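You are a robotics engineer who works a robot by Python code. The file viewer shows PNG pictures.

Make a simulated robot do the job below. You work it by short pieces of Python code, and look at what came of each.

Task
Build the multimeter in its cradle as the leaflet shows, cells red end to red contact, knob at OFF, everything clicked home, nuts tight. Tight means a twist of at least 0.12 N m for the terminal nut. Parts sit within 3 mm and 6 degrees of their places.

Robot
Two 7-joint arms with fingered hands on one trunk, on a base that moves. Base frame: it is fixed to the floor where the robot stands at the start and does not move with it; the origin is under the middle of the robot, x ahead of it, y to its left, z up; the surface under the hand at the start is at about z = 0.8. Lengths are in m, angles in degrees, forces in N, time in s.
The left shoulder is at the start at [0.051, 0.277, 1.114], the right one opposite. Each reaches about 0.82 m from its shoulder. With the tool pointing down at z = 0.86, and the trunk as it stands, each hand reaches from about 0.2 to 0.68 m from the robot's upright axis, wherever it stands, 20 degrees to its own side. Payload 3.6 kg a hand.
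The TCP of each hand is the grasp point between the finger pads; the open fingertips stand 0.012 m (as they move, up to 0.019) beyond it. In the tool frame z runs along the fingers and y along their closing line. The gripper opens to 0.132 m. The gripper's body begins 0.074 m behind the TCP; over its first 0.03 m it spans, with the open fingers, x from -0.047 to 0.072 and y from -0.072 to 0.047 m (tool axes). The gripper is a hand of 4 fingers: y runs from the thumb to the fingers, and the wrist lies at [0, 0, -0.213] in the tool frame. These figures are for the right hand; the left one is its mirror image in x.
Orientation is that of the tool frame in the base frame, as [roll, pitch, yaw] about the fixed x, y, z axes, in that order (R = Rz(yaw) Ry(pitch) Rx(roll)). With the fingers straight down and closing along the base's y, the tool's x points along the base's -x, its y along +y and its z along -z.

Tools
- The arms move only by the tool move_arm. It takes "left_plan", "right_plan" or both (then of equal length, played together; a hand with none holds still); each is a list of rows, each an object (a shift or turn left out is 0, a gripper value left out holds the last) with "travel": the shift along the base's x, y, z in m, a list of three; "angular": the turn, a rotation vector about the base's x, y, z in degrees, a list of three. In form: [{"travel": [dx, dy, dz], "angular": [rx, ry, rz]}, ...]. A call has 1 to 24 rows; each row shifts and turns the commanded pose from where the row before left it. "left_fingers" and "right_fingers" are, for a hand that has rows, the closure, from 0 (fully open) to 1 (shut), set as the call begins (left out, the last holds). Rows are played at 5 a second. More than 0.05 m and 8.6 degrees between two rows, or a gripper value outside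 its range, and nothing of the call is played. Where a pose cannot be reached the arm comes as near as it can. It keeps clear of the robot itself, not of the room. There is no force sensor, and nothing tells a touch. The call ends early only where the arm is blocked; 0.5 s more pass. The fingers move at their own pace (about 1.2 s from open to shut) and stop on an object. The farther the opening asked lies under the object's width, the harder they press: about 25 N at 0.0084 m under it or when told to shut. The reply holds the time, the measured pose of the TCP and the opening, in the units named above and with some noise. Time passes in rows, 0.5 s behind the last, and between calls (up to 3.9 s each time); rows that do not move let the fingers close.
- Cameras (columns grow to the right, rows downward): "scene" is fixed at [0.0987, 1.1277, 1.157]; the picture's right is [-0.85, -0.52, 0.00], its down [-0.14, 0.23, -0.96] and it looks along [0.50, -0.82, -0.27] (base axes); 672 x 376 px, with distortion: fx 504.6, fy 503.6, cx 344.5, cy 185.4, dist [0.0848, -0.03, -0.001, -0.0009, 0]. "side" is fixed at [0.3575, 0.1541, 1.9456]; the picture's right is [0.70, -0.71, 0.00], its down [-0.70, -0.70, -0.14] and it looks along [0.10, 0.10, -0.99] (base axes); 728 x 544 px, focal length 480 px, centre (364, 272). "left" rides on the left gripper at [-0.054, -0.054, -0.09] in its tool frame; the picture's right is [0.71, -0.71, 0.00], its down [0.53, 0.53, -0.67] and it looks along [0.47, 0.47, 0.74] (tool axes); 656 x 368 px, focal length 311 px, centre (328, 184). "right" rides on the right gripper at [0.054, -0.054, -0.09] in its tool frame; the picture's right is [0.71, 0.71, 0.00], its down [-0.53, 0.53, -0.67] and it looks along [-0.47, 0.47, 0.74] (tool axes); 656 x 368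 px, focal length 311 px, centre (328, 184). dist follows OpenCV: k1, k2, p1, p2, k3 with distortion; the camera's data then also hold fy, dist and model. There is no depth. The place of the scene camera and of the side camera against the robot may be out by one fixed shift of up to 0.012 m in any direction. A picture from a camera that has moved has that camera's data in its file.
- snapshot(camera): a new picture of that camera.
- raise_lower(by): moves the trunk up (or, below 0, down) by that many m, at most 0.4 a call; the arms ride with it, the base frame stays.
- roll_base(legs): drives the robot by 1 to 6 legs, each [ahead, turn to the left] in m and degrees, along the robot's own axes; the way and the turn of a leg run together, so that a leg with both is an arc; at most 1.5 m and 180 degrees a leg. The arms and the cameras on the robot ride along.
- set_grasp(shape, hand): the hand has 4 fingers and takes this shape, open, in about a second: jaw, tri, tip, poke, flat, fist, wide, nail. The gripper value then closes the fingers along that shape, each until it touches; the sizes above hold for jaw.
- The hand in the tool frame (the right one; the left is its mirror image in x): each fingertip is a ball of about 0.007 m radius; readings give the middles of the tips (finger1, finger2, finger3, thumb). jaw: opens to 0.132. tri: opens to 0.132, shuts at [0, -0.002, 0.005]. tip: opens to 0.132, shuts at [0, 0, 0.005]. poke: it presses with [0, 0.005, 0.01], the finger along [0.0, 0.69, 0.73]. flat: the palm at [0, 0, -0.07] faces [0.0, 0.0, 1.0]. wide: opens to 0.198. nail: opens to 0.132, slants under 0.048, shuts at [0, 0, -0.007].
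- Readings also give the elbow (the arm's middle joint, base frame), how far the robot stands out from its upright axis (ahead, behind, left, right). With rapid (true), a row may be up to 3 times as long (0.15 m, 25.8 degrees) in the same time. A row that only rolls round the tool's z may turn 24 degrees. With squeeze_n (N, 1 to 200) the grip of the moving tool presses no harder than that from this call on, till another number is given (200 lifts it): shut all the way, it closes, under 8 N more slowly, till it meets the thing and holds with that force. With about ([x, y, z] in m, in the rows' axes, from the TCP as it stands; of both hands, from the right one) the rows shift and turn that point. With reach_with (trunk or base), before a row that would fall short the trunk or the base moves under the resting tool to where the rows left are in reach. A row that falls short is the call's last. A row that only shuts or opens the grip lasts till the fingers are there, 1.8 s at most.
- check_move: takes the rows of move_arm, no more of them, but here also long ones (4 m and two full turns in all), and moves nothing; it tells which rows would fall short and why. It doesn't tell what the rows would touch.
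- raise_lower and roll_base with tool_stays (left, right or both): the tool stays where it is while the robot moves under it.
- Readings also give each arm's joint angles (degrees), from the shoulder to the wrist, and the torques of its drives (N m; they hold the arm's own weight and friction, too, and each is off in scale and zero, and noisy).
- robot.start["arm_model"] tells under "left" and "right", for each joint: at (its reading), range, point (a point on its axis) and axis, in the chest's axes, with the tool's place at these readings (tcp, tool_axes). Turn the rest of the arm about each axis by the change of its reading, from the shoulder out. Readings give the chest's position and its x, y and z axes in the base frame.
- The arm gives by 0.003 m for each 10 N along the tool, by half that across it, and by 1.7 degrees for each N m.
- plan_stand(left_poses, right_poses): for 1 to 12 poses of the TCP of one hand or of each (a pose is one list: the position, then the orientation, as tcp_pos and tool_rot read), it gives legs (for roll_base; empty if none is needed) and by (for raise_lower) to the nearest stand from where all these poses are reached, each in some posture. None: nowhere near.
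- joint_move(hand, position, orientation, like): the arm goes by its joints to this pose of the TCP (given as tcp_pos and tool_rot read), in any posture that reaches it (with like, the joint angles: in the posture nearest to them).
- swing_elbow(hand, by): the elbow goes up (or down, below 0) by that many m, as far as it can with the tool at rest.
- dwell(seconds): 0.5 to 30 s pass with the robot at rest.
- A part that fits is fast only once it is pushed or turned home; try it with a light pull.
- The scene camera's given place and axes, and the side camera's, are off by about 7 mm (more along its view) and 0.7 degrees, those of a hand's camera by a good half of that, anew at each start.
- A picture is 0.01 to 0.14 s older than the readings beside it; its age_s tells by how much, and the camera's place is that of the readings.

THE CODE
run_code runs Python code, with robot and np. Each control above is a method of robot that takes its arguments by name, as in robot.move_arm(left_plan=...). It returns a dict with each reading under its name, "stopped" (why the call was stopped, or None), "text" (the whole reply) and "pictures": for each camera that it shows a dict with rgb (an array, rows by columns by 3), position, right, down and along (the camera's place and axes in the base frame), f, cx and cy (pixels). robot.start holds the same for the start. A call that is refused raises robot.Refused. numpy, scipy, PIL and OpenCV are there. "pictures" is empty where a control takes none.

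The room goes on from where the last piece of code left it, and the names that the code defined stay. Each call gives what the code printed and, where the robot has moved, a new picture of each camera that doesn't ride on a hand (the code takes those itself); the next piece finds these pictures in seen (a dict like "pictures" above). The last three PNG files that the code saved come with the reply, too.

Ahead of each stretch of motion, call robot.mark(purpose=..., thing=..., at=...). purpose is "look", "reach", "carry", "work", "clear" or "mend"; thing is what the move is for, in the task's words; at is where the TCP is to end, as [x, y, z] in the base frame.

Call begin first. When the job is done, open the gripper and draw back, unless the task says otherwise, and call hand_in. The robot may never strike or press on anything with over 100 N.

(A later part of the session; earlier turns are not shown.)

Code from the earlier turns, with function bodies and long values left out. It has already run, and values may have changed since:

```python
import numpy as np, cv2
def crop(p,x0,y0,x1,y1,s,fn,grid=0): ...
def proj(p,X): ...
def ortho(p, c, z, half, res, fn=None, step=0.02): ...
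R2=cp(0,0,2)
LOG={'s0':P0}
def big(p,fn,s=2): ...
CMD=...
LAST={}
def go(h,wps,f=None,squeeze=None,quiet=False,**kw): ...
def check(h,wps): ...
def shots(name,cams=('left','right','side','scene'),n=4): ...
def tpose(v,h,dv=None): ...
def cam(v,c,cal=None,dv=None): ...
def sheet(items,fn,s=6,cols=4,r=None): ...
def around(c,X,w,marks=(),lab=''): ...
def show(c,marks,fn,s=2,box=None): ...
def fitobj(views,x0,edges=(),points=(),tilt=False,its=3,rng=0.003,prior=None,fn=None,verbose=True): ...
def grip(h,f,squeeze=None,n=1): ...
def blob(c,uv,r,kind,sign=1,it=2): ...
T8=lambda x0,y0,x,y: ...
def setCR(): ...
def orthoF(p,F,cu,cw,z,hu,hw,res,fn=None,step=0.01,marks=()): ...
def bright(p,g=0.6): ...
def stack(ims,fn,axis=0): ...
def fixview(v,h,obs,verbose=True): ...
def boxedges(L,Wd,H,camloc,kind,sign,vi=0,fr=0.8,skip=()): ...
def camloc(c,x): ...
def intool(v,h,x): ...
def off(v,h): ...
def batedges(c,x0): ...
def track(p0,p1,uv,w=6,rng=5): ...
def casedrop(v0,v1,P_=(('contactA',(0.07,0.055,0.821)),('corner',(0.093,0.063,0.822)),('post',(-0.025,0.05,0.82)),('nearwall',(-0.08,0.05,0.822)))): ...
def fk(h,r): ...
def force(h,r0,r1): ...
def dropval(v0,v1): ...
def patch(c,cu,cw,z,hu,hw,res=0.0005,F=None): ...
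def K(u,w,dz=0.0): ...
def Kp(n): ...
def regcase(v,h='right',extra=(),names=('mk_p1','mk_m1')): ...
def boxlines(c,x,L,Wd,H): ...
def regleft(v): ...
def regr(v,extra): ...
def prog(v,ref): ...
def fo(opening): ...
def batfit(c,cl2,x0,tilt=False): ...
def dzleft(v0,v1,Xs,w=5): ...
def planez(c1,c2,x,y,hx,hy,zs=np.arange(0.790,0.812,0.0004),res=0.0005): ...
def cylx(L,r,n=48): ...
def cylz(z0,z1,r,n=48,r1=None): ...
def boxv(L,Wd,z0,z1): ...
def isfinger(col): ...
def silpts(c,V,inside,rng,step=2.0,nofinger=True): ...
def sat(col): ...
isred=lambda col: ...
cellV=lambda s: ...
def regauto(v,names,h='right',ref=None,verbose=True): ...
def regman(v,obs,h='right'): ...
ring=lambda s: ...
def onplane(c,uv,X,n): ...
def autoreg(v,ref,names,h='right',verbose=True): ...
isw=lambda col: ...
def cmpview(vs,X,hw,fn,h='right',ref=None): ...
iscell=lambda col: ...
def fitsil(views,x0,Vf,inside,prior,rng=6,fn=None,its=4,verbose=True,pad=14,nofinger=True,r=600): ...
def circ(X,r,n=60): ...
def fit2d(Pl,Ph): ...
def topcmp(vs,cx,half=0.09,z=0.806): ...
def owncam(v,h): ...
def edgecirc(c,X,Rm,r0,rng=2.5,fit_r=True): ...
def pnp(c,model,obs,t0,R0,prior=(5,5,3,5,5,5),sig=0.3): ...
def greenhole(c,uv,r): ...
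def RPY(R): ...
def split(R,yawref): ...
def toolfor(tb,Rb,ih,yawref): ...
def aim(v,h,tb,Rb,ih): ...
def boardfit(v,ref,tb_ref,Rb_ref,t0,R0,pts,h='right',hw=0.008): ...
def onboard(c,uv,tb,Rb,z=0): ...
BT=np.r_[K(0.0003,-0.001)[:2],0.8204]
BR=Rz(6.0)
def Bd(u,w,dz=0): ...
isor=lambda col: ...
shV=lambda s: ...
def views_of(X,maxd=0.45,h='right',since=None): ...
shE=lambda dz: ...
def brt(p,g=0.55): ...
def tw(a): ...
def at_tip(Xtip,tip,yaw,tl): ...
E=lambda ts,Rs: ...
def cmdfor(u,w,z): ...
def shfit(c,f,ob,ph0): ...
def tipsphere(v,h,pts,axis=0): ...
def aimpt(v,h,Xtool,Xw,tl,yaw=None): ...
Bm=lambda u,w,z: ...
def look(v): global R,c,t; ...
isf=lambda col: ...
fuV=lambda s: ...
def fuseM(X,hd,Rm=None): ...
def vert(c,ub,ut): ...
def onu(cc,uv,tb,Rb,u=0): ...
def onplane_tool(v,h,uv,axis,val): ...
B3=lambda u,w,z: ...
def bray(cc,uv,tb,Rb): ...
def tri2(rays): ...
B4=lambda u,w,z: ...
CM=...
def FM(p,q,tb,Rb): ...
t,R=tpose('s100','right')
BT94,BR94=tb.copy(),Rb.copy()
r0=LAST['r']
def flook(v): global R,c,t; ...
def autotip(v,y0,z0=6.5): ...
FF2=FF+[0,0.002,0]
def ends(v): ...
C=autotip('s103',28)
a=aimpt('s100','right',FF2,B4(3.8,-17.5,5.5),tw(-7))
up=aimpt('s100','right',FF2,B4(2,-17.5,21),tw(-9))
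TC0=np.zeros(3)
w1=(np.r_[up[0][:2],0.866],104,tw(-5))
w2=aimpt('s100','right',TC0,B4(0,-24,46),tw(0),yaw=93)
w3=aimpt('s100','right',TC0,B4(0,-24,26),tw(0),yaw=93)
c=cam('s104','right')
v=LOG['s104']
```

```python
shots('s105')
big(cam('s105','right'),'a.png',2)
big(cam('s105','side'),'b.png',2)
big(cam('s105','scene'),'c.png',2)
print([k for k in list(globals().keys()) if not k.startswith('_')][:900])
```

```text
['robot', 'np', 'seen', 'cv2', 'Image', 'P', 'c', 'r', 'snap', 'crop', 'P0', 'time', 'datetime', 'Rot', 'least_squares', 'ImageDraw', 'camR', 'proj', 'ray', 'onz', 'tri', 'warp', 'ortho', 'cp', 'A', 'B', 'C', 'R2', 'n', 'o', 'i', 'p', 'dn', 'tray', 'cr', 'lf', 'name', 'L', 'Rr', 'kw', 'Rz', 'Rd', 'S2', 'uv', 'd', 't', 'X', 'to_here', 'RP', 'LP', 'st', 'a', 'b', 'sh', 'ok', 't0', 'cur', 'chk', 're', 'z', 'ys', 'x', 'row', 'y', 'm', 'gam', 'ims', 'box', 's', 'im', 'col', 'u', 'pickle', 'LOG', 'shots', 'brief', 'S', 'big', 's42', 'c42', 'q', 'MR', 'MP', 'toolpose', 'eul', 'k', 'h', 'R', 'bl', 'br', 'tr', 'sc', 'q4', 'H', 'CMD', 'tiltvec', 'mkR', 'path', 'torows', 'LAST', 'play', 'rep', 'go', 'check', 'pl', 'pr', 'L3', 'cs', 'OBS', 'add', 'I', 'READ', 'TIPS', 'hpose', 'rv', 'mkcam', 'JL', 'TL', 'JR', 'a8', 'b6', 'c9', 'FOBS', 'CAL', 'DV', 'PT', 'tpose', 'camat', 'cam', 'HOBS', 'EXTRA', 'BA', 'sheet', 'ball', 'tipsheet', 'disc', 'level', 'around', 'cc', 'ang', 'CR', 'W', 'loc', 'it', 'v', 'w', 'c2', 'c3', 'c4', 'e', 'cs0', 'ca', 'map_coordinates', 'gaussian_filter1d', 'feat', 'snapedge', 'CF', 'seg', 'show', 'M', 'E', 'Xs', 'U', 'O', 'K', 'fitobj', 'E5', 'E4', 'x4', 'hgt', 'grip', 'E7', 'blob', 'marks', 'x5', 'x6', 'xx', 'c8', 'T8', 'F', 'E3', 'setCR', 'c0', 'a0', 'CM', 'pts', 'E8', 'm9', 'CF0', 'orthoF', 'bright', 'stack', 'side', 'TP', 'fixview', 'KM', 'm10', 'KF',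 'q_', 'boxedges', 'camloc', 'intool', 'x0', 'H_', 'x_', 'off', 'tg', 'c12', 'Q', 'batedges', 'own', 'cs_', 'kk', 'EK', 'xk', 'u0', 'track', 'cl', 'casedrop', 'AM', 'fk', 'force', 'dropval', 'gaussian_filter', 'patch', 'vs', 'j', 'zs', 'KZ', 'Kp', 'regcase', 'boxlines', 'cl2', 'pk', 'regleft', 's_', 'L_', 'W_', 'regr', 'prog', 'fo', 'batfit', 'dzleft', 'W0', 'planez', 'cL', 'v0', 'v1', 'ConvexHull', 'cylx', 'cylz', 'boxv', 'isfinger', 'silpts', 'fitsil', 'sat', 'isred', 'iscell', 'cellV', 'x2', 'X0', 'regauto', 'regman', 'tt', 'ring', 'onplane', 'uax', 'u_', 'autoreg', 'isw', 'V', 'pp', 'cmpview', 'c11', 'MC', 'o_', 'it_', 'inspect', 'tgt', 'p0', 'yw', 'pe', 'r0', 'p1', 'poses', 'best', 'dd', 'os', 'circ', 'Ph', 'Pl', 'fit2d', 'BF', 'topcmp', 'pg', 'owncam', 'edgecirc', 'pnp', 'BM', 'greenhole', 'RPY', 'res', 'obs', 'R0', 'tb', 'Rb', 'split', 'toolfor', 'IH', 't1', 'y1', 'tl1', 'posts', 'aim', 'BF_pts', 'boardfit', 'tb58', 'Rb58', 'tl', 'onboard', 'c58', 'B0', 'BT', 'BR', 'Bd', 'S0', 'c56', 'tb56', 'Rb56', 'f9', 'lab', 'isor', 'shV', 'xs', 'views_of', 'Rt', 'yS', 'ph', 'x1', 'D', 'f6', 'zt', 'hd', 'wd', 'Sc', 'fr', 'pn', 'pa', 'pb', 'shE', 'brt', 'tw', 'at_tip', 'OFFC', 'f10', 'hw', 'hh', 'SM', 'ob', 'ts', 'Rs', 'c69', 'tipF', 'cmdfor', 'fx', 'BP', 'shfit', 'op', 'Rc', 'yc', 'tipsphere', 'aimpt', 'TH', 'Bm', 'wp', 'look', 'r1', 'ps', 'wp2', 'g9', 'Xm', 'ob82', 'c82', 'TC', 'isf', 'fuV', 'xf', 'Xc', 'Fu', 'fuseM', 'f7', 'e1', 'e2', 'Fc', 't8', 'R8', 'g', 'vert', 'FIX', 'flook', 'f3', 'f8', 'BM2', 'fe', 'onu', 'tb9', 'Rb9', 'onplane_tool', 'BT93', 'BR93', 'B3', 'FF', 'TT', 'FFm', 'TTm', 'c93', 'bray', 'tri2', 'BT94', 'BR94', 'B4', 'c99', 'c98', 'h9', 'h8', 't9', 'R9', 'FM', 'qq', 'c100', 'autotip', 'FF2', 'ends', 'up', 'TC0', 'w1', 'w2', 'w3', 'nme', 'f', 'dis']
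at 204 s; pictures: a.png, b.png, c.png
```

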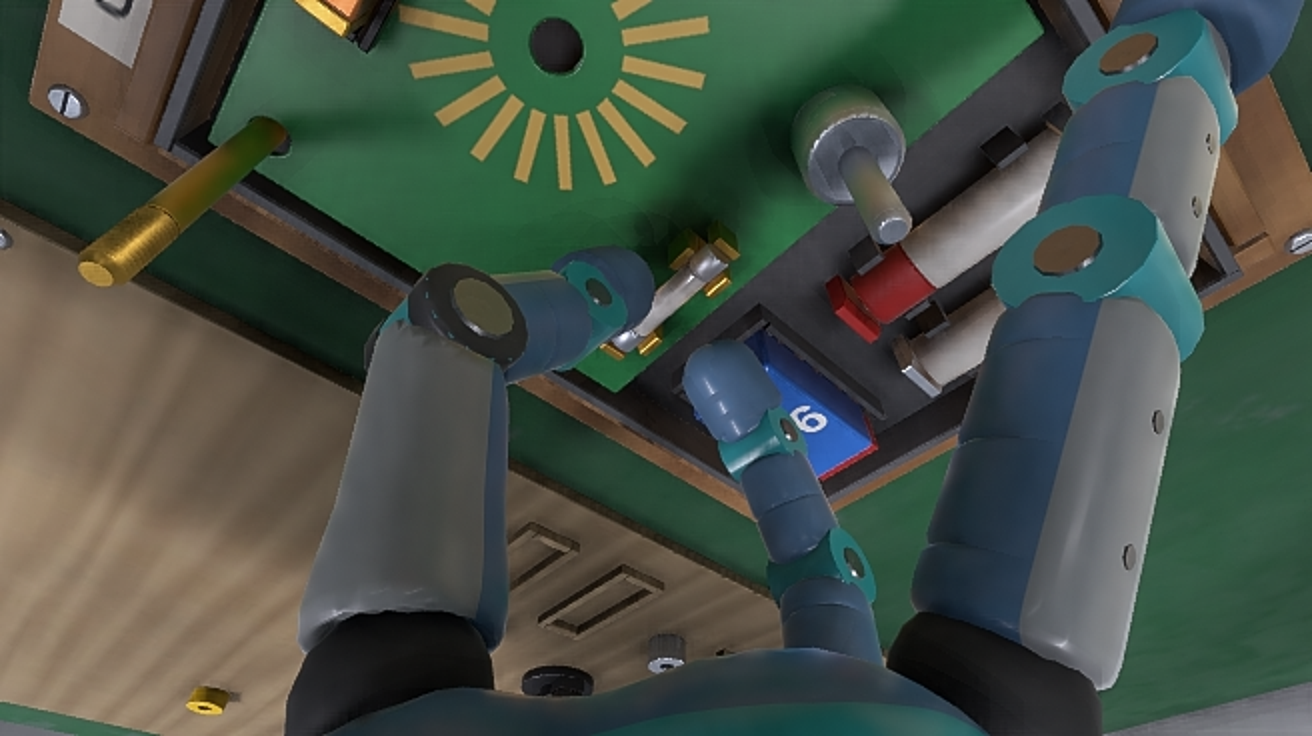

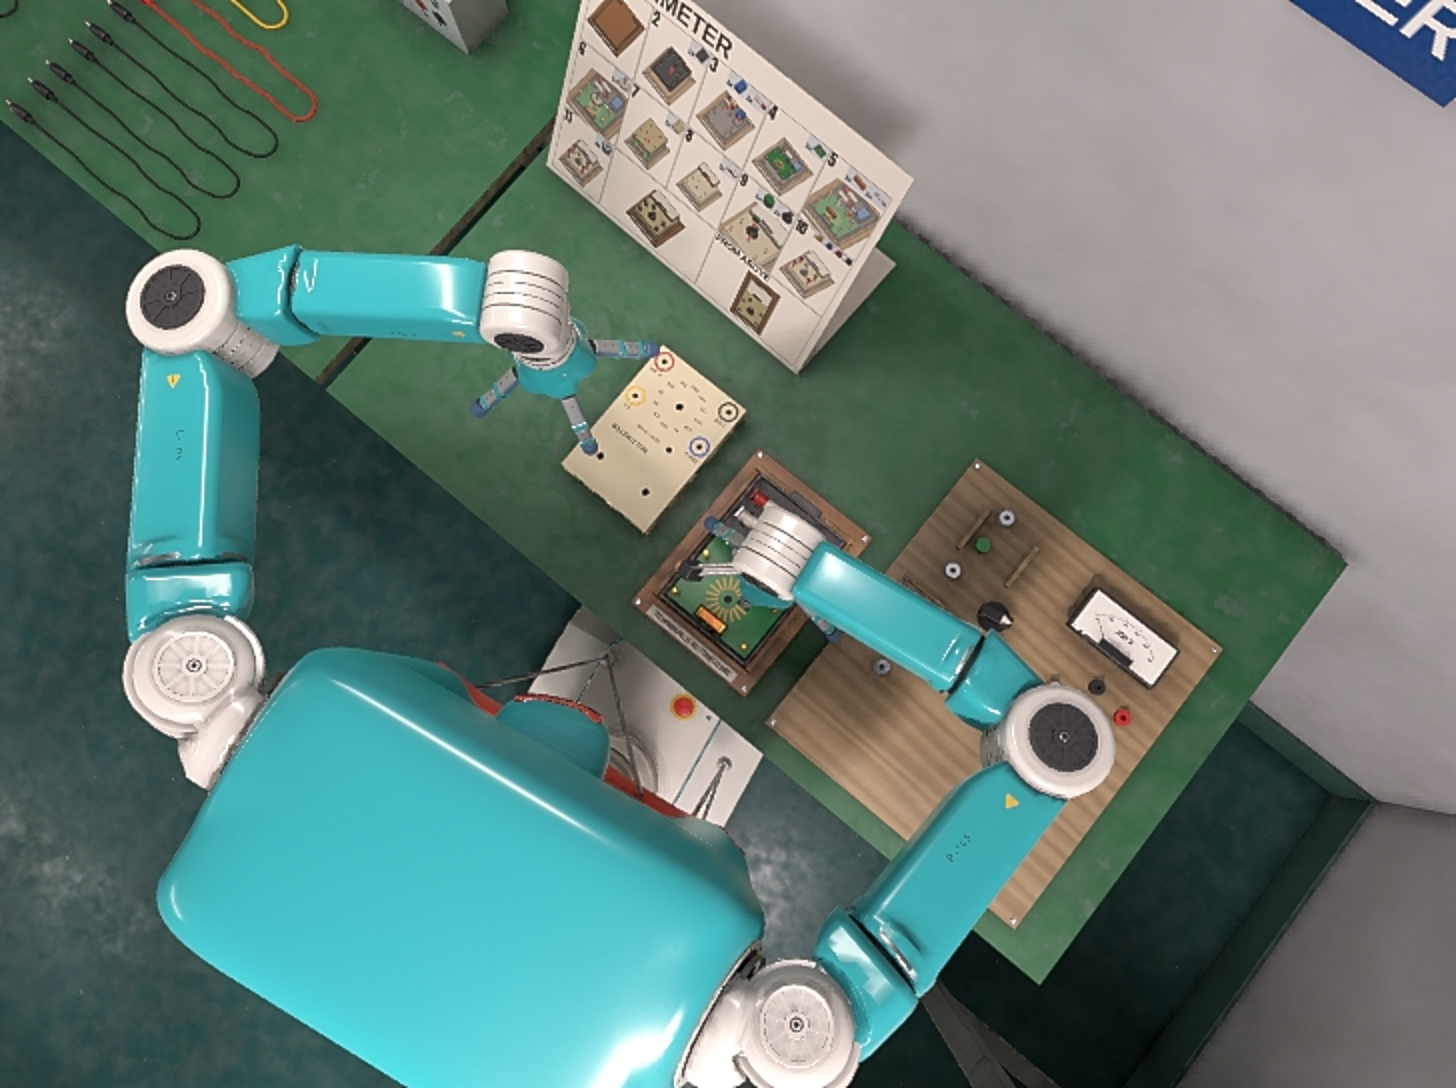

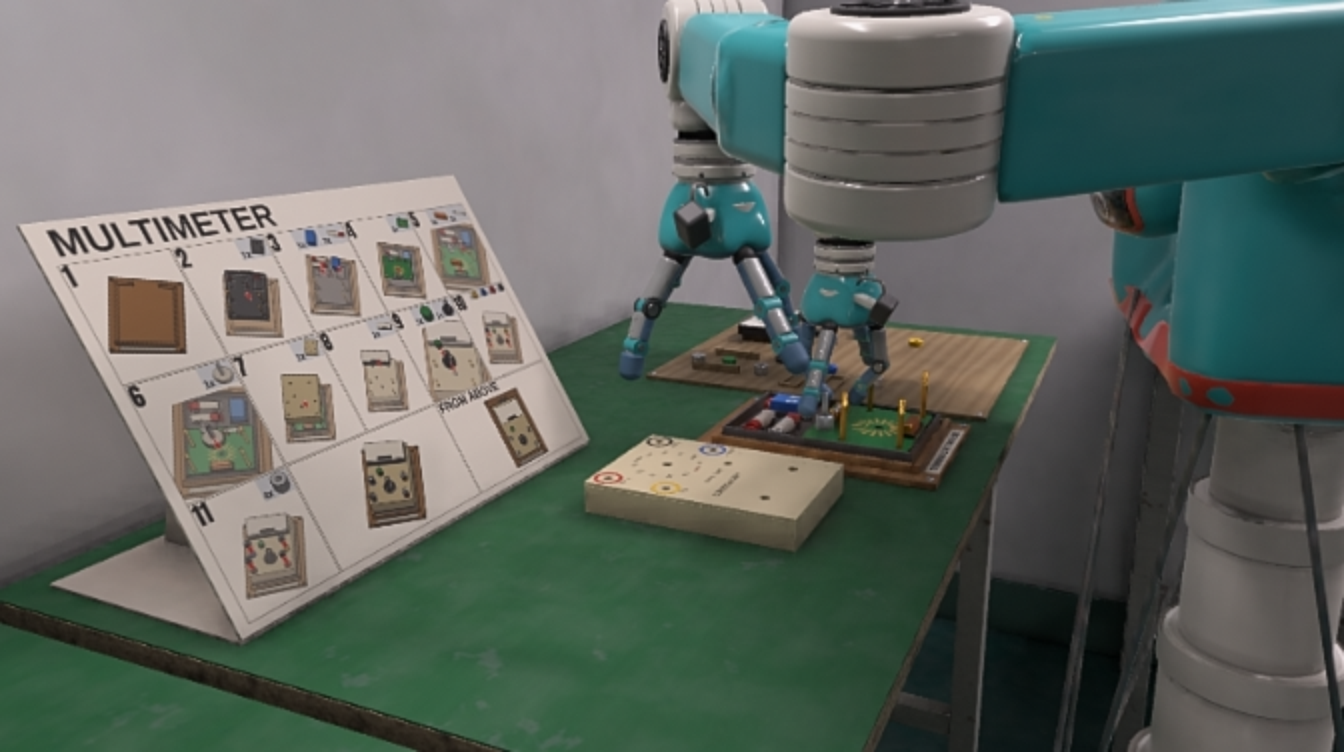

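```python
v='s105'
regman(v,{'cr_nr':(66,101),'cr_fl':(1302,243),'colY':(205,707)})
c=cam(v,'right')
print(off(v,'right'), tpose(v,'right')[0])
obs={'cnr':R2(210,138),'c':R2(556,46),'pot':R2(892,229),'cfr':R2(616,393)}
res=pnp(c,{k:np.array(CM[k]) for k in obs},obs,BT,BR,prior=(2,2,1,1,1,2))
print(res)
marks=[Bd(0,-0.024,0.0064),Bd(0,-0.024+0.016,0.0064),Bd(0,-0.024-0.016,0.0064),Bd(-0.048,0,0),Bd(0.001,0.024,0.0375)]
show(c,marks,'a.png',4,box=(250,80,450,240))
```

```text
view s105 right [ 0.17 -0.9   0.13  0.03  0.02 -0.01] res [-0.   0.3  0.1 -0.1 -0.3 -0.5]
[ 0.0001 -0.0017 -0.0006] [0.4662 0.2044 0.847 ]
pnp d [ 0.79  1.02  1.45  0.51 -0.79  0.36] sd [0.11 0.13 0.29 0.16 0.17 0.1 ] res [ 0.1  0.1 -0.1  0.1  0.1 -0.  -0.3 -0.1]
(array([0.4629, 0.2284, 0.8218]), array([[ 0.9938, -0.1108, -0.0137],
       [ 0.1106,  0.9938, -0.0089],
       [ 0.0146,  0.0073,  0.9999]]))
Traceback (most recent call last):
  File "code178", line 9, in <module>
    show(c,marks,'a.png',4,box=(250,80,450,240))
    ~~~~^^^^^^^^^^^^^^^^^^^^^^^^^^^^^^^^^^^^^^^^
  File "code20", line 30, in show
    box=box or (0,0,c['rgb'].shape[1],c['rgb'].shape[0]); sheet([(c,box,marks,'')],fn,s=s)
                                                          ~~~~~^^^^^^^^^^^^^^^^^^^^^^^^^^^
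  File "code16", line 9, in sheet
    m=(np.atleast_2d(m)-[x0,y0]+.5)*k-.5
       ~~~~~~~~~~~~~~~~^~~~~~~~
ValueError: operands could not be broadcast together with shapes (1,3) (2,)
at 204 s; pictures: none, as the robot has not moved
```

```python
tb,Rb=res
def Bq(u,w,z): return tb+Rb@np.array([u,w,z])/1000
marks=[proj(c,X) for X in [Bq(0,-24,6.4),Bq(0,-8,6.4),Bq(0,-40,6.4),Bq(-47.8,0,0),Bq(1,24,37.5)]]
show(c,marks,'a.png',6,box=(250,80,450,240))
t,R=tpose(v,'right')
print('TCP in board',Rb.T@(t-tb)*1000)
print('fuse centre',Bq(0,-24,6.4))
```

```text
TCP in board [  0.9922 -23.9831  25.2848]
fuse centre [0.4654 0.2045 0.8281]
at 204 s; pictures: a.png
```

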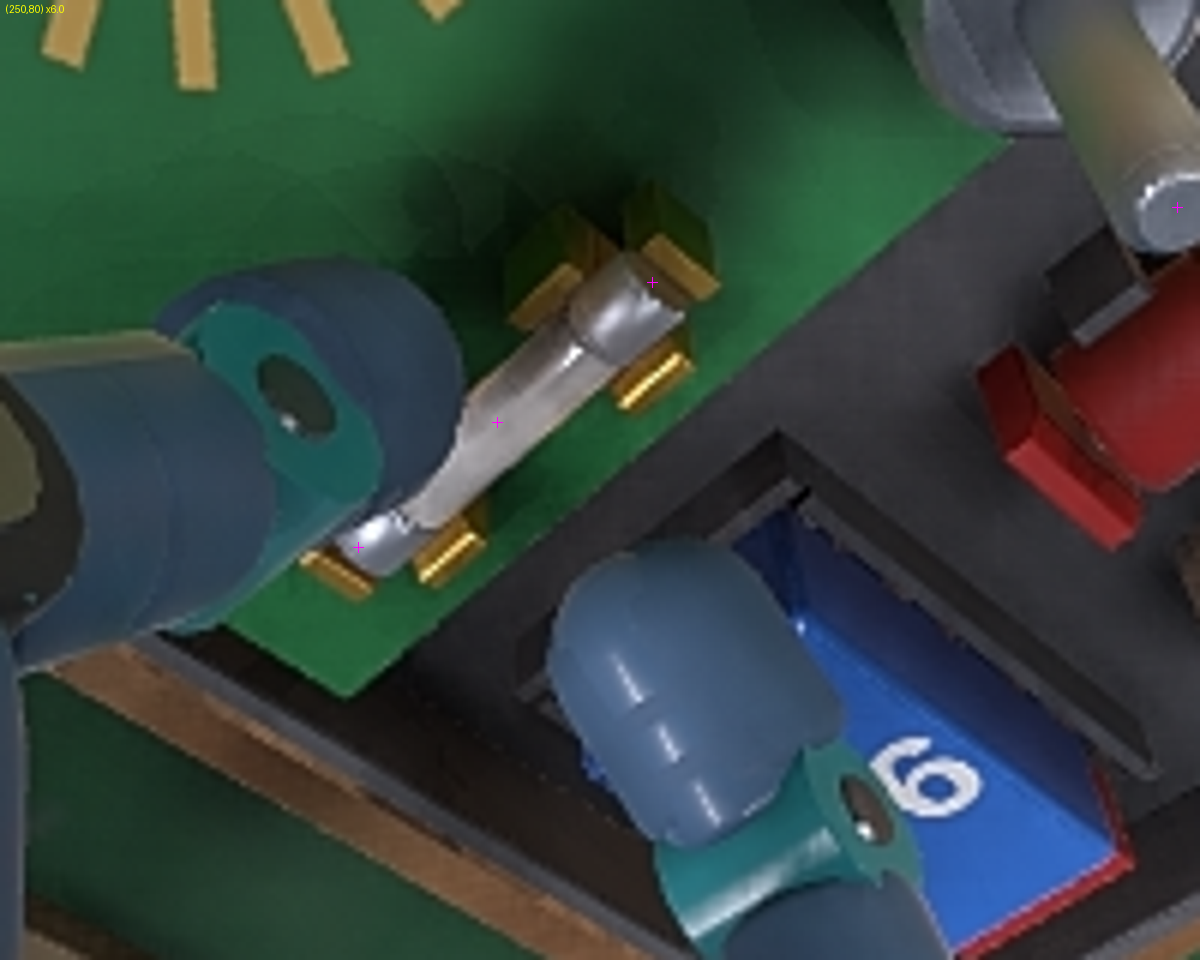

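```python
p=CMD['right'][0].copy()
p1=p+np.array([-0.0008,-0.0001,-0.0098])
robot.mark(purpose='reach',thing='fuse',at=p1.tolist())
go('right',[(p1,93)],n=3)
grip('right',1.0,4)
shots('s106',('right','scene'))
print(LAST['r']['right_opening'],LAST['r']['right_fingertips'])
big(cam('s106','right'),'a.png',2)
```

```text
t 205.1 right cmd [0.4653 0.206  0.8378] 93.0 read-cmd mm [ 0.5 -1.3 -0.8] rot [-180.0, 0.1, 92.8] open 0.0158 q [72.4, 34.5, -77.8, 107.8, 75.0, -84.1, 100.6]
t 206.2 right cmd [0.4653 0.206  0.8378] 93.0 read-cmd mm [ 0.6 -1.3 -0.7] rot [179.9, 0.1, 92.8] open 0.0025 q [72.4, 34.5, -77.8, 107.8, 75.0, -84.2, 100.6]
tips [[0.0924, -0.0005, -0.0073], [0.0008, 0.0079, 0.0058], [-0.0946, -0.0001, -0.0067], [-0.0003, -0.0067, 0.0051]]
0.0025 [[0.0924, -0.0005, -0.0073], [0.0008, 0.0079, 0.0058], [-0.0946, -0.0001, -0.0067], [-0.0003, -0.0067, 0.0051]]
at 206 s; pictures: scene, side, a.png
```

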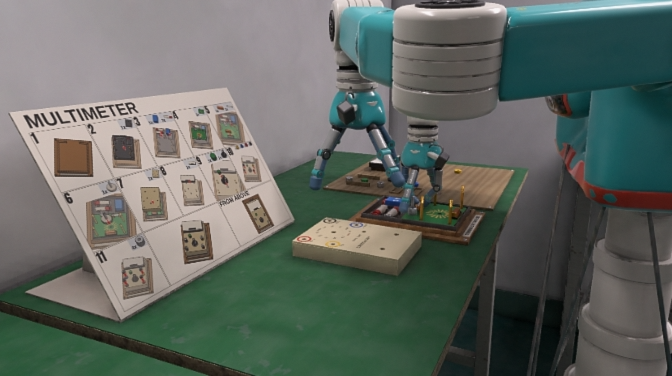

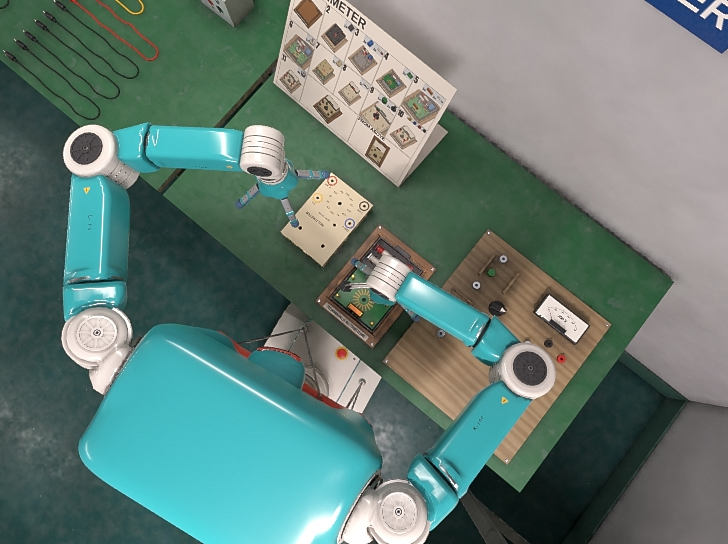

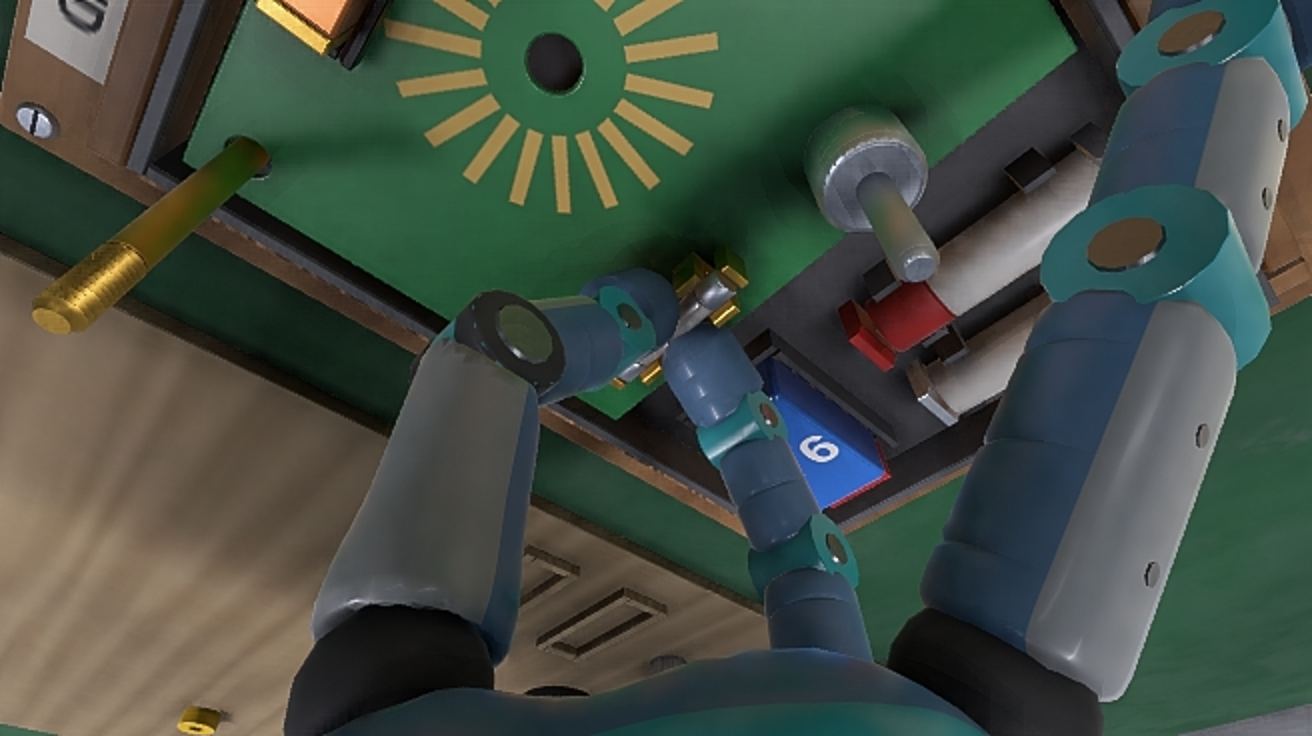

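```python
p2=p1+np.array([0,0,0.0027])
robot.mark(purpose='work',thing='fuse (light pull)',at=p2.tolist())
go('right',[(p2,93)],n=2)
shots('s107',('right','scene'))
a=cam('s106','right');b=cam('s107','right')
sheet([(a,(270,90,430,230),[],'before'),(b,(270,90,430,230),[],'pull'),(a,(60,0,220,140),[],'before'),(b,(60,0,220,140),[],'pull')],'a.png',s=4,cols=2)
```

```text
t 207.1 right cmd [0.4653 0.206  0.8405] 93.0 read-cmd mm [ 0.7 -1.7 -0.3] rot [179.9, 0.1, 92.8] open 0.0 q [72.6, 34.7, -77.5, 107.9, 75.3, -84.4, 100.6]
at 207 s; pictures: scene, side, a.png
```

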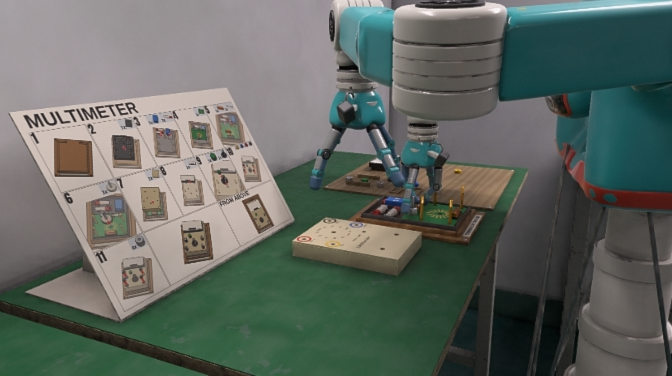

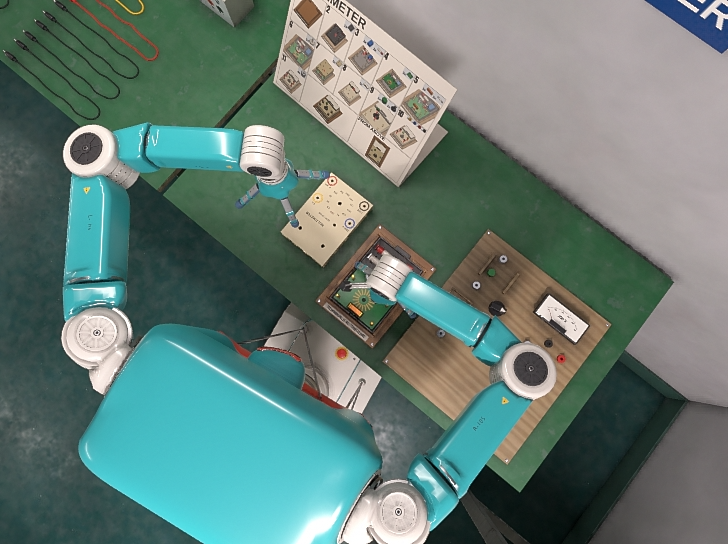

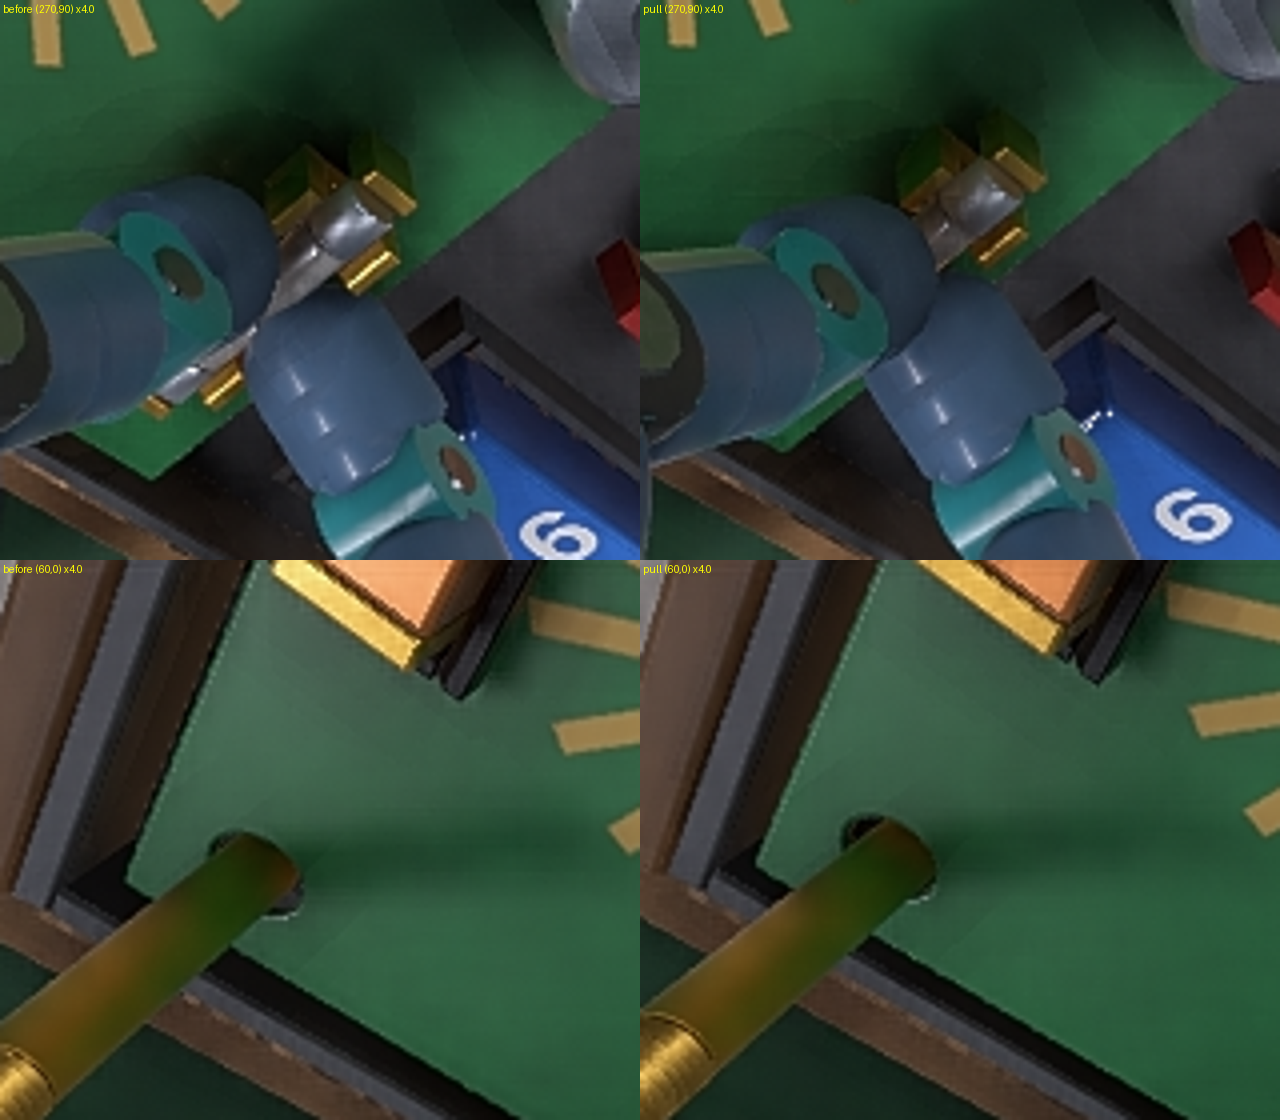

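```python
X=np.array([0.5859,-0.1849,0.83])
vs=views_of(X)
print(vs if len(str(vs))<3000 else str(vs)[:3000])
print(list(LOG.keys()))
```

```text
[(0.14, 's64'), (0.15, 's63'), (0.16, 's65'), (0.17, 's13'), (0.17, 's14'), (0.195, 's86'), (0.195, 's87'), (0.199, 's12'), (0.203, 's85'), (0.206, 's88'), (0.254, 's56'), (0.26, 's55'), (0.266, 's57'), (0.304, 's11')]
['s0', 's1', 's2', 's3', 's4', 's5', 's6', 's7', 's8', 's9', 's10', 's11', 's12', 's13', 's14', 's15', 's16', 's17', 's18', 's19_0', 's19_1', 's20', 's21', 's22', 's23', 's24', 's25', 's26', 's27', 's28', 's29', 's30', 's31', 's32', 's33', 's34', 's35', 's36', 's37', 's38', 's39', 's40', 's41', 's42', 's43', 's44', 's45', 's46', 's47', 's48', 's49', 's50', 's51', 's52', 's53', 's54', 's55', 's56', 's57', 's58', 's59', 's60', 's61', 's62', 's63', 's64', 's65', 's66', 's67', 's68', 's69', 's69b', 's70', 's71', 's72', 's73_0', 's73_1', 's74', 's74b', 's75', 's76', 's77', 's78', 's79', 's80', 's81', 's82', 's83', 's84', 's85', 's86', 's87', 's88', 's89', 's90', 's91', 's92', 's92b', 's93', 's94', 's95', 's96', 's97', 's98', 's99', 's100', 's101', 's102', 's103', 's104', 's105', 's106', 's107']
at 207 s; pictures: none, as the robot has not moved
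```

```python
items=[]
for d,vn in vs[:12]:
    c=cam(vn,'right')
    items.append(around(c,X,0.04,lab=vn))
print(type(items[0]))
sheet(items,'a.png',s=3,cols=4)
```

```text
<class 'tuple'>
Traceback (most recent call last):
  File "code183", line 6, in <module>
    sheet(items,'a.png',s=3,cols=4)
    ~~~~~^^^^^^^^^^^^^^^^^^^^^^^^^^
  File "code16", line 5, in sheet
    a=np.pad(p['rgb'],((200,200),(200,200),(0,0)))[y0+200:y1+200,x0+200:x1+200]
      ~~~~~~~~~~~~~~~~~~~~~~~~~~~~~~~~~~~~~~~~~~~~^^^^^^^^^^^^^^^^^^^^^^^^^^^^^
TypeError: slice indices must be integers or None or have an __index__ method
at 207 s; pictures: none, as the robot has not moved
```

```python
items=[]
for d,vn in vs[:12]:
    c=cam(vn,'right')
    items.append(around(c,X,65,lab=vn))
sheet(items,'a.png',s=3,cols=4)
# views with the leaflet, left cam
XL=np.array([0.66,0.70,0.90])
out=[]
for vn in LOG:
    if 'left' in LOG[vn]:
        try:
            c=cam(vn,'left'); uv=proj(c,XL)
            dd=np.linalg.norm(np.array(c['position'])-XL)
            if 0<uv[0]<656 and 0<uv[1]<368 and (XL-np.array(c['position']))@np.array(c['along'])>0: out.append((round(dd,3),vn,np.round(uv)))
        except Exception as e: pass
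print(sorted(out,key=lambda a:a[0])[:15])
```

```text
[]
at 207 s; pictures: a.png
```

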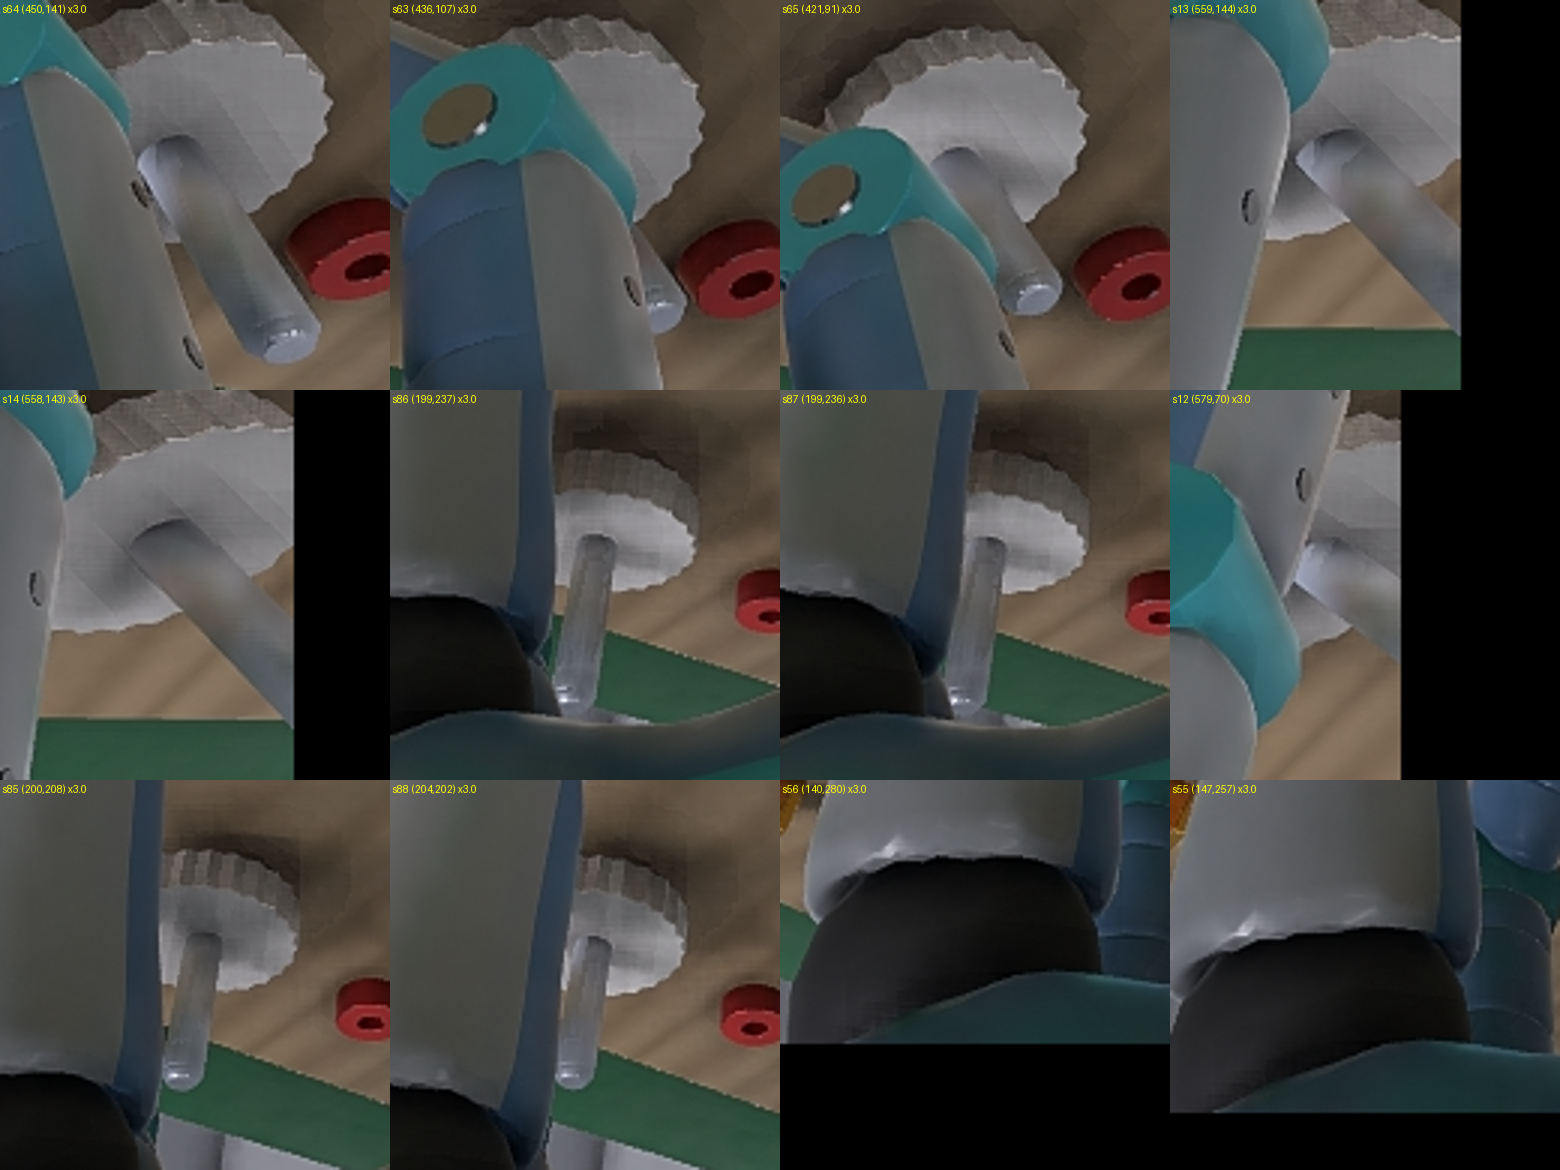

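```python
def stackv(names,cn):
    ims=[LOG[n_][cn]['rgb'].astype(float) for n_ in names if cn in LOG[n_]]
    return np.median(ims,0)
names=[k for k in LOG if 'scene' in LOG[k]]
sc_=dict(cam('s105','scene')); 
im=stackv(names,'scene'); sc_['rgb']=im.astype(np.uint8)
uv=proj(sc_,X); print(uv)
items=[]
for vn in ['s0','s20','s40','s60','s70','s90']:
    if 'scene' in LOG[vn]: items.append(around(cam(vn,'scene'),X,25,lab=vn))
sheet(items,'a.png',s=8,cols=3)
crop(sc_,70,170,150,260,10,'b.png')
for vn in ['s1','s2','s3','s4','s5','s6','s7']:
    print(vn,[k for k in LOG[vn]], np.round(cam(vn,'left')['position'],3) if 'left' in LOG[vn] else None)
```

```text
[434.0732 159.0177]
s1 ['left', 'right', 'side', 'scene'] [0.467 0.191 1.207]
s2 ['left', 'right', 'side', 'scene'] [0.474 0.492 1.208]
s3 ['left', 'right', 'side', 'scene'] [0.537 0.559 1.088]
s4 ['left', 'right', 'side', 'scene'] [0.533 0.592 0.988]
s5 ['left', 'right', 'side', 'scene', 'cmd', 'r'] [0.518 0.604 0.923]
s6 ['left', 'scene', 'cmd', 'r'] [0.518 0.601 0.903]
s7 ['left', 'scene', 'cmd', 'r'] [0.519 0.602 0.929]
at 207 s; pictures: a.png, b.png
```

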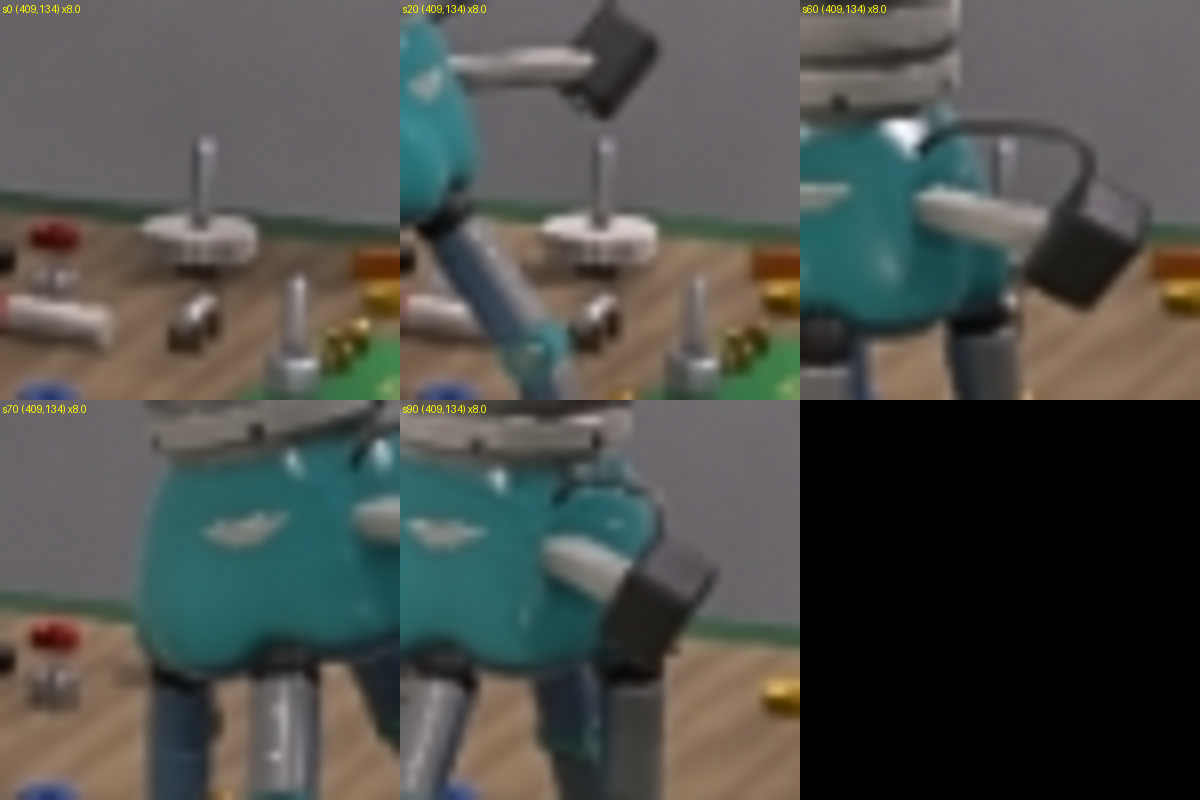

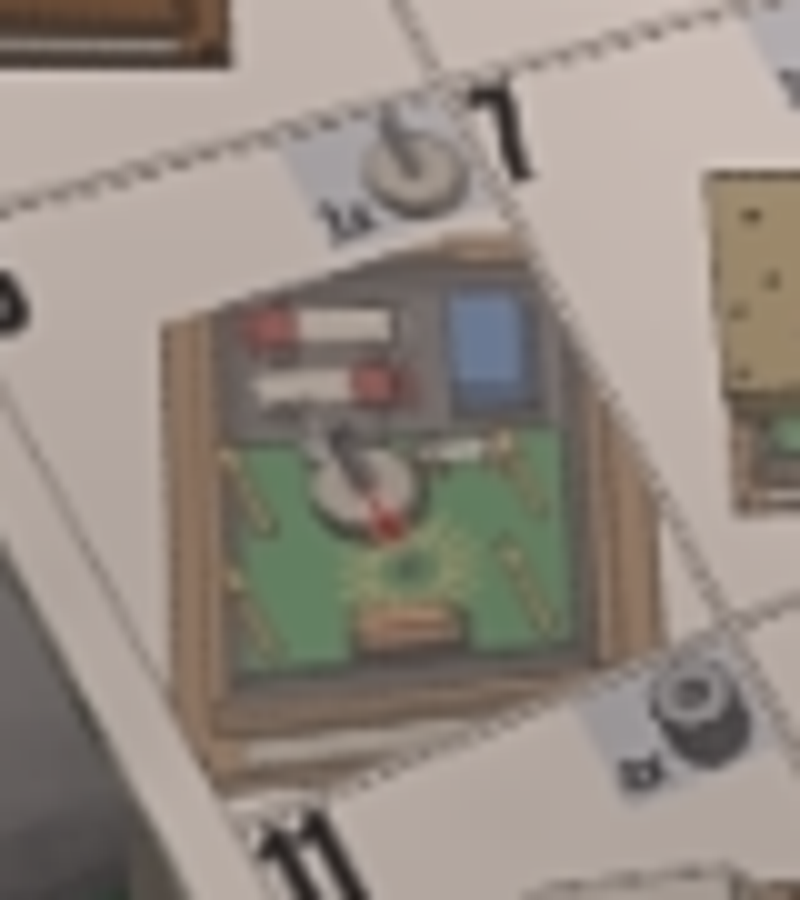

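```python
p=CMD['right'][0].copy()
hov=np.array([0.5865,-0.1835,0.882])
wps=[(p+[0,0,0.03],93),(p+[0.005,-0.015,0.065],93),(np.array([0.575,-0.15,0.905]),93),(hov,93)]
print(check('right',wps))
```

```text
every row is in reach
at 207 s; pictures: scene, side
```

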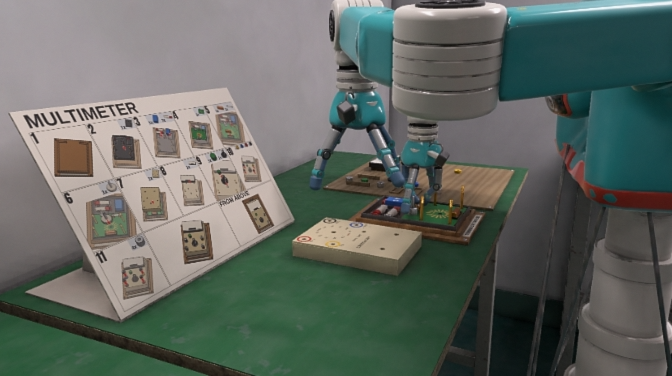

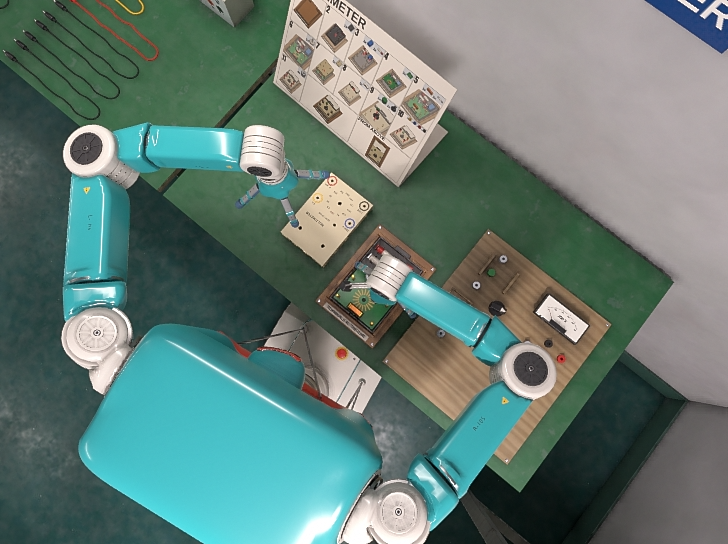

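```python
robot.mark(purpose='reach',thing='rotor',at=[0.5865,-0.1835,0.838])
go('right',wps,f=fo(0.02),squeeze=20,v=0.045,blend=0.02)
LAST['r']=robot.set_grasp(shape='jaw',hand='right')
shots('s108')
big(cam('s108','right'),'a.png',2)
c=cam('s108','side'); ortho(c,(0.46,0.228),0.82,0.13,0.0003,'b.png')
```

```text
t 210.0 right cmd [ 0.5865 -0.1835  0.882 ] 93.0 read-cmd mm [ 1.8 -1.9 -0.5] rot [-180.0, 0.0, 92.8] open 0.0205 q [52.0, 93.0, -66.5, 105.3, 93.0, -70.1, 38.1]
at 211 s; pictures: scene, side, a.png, b.png
```

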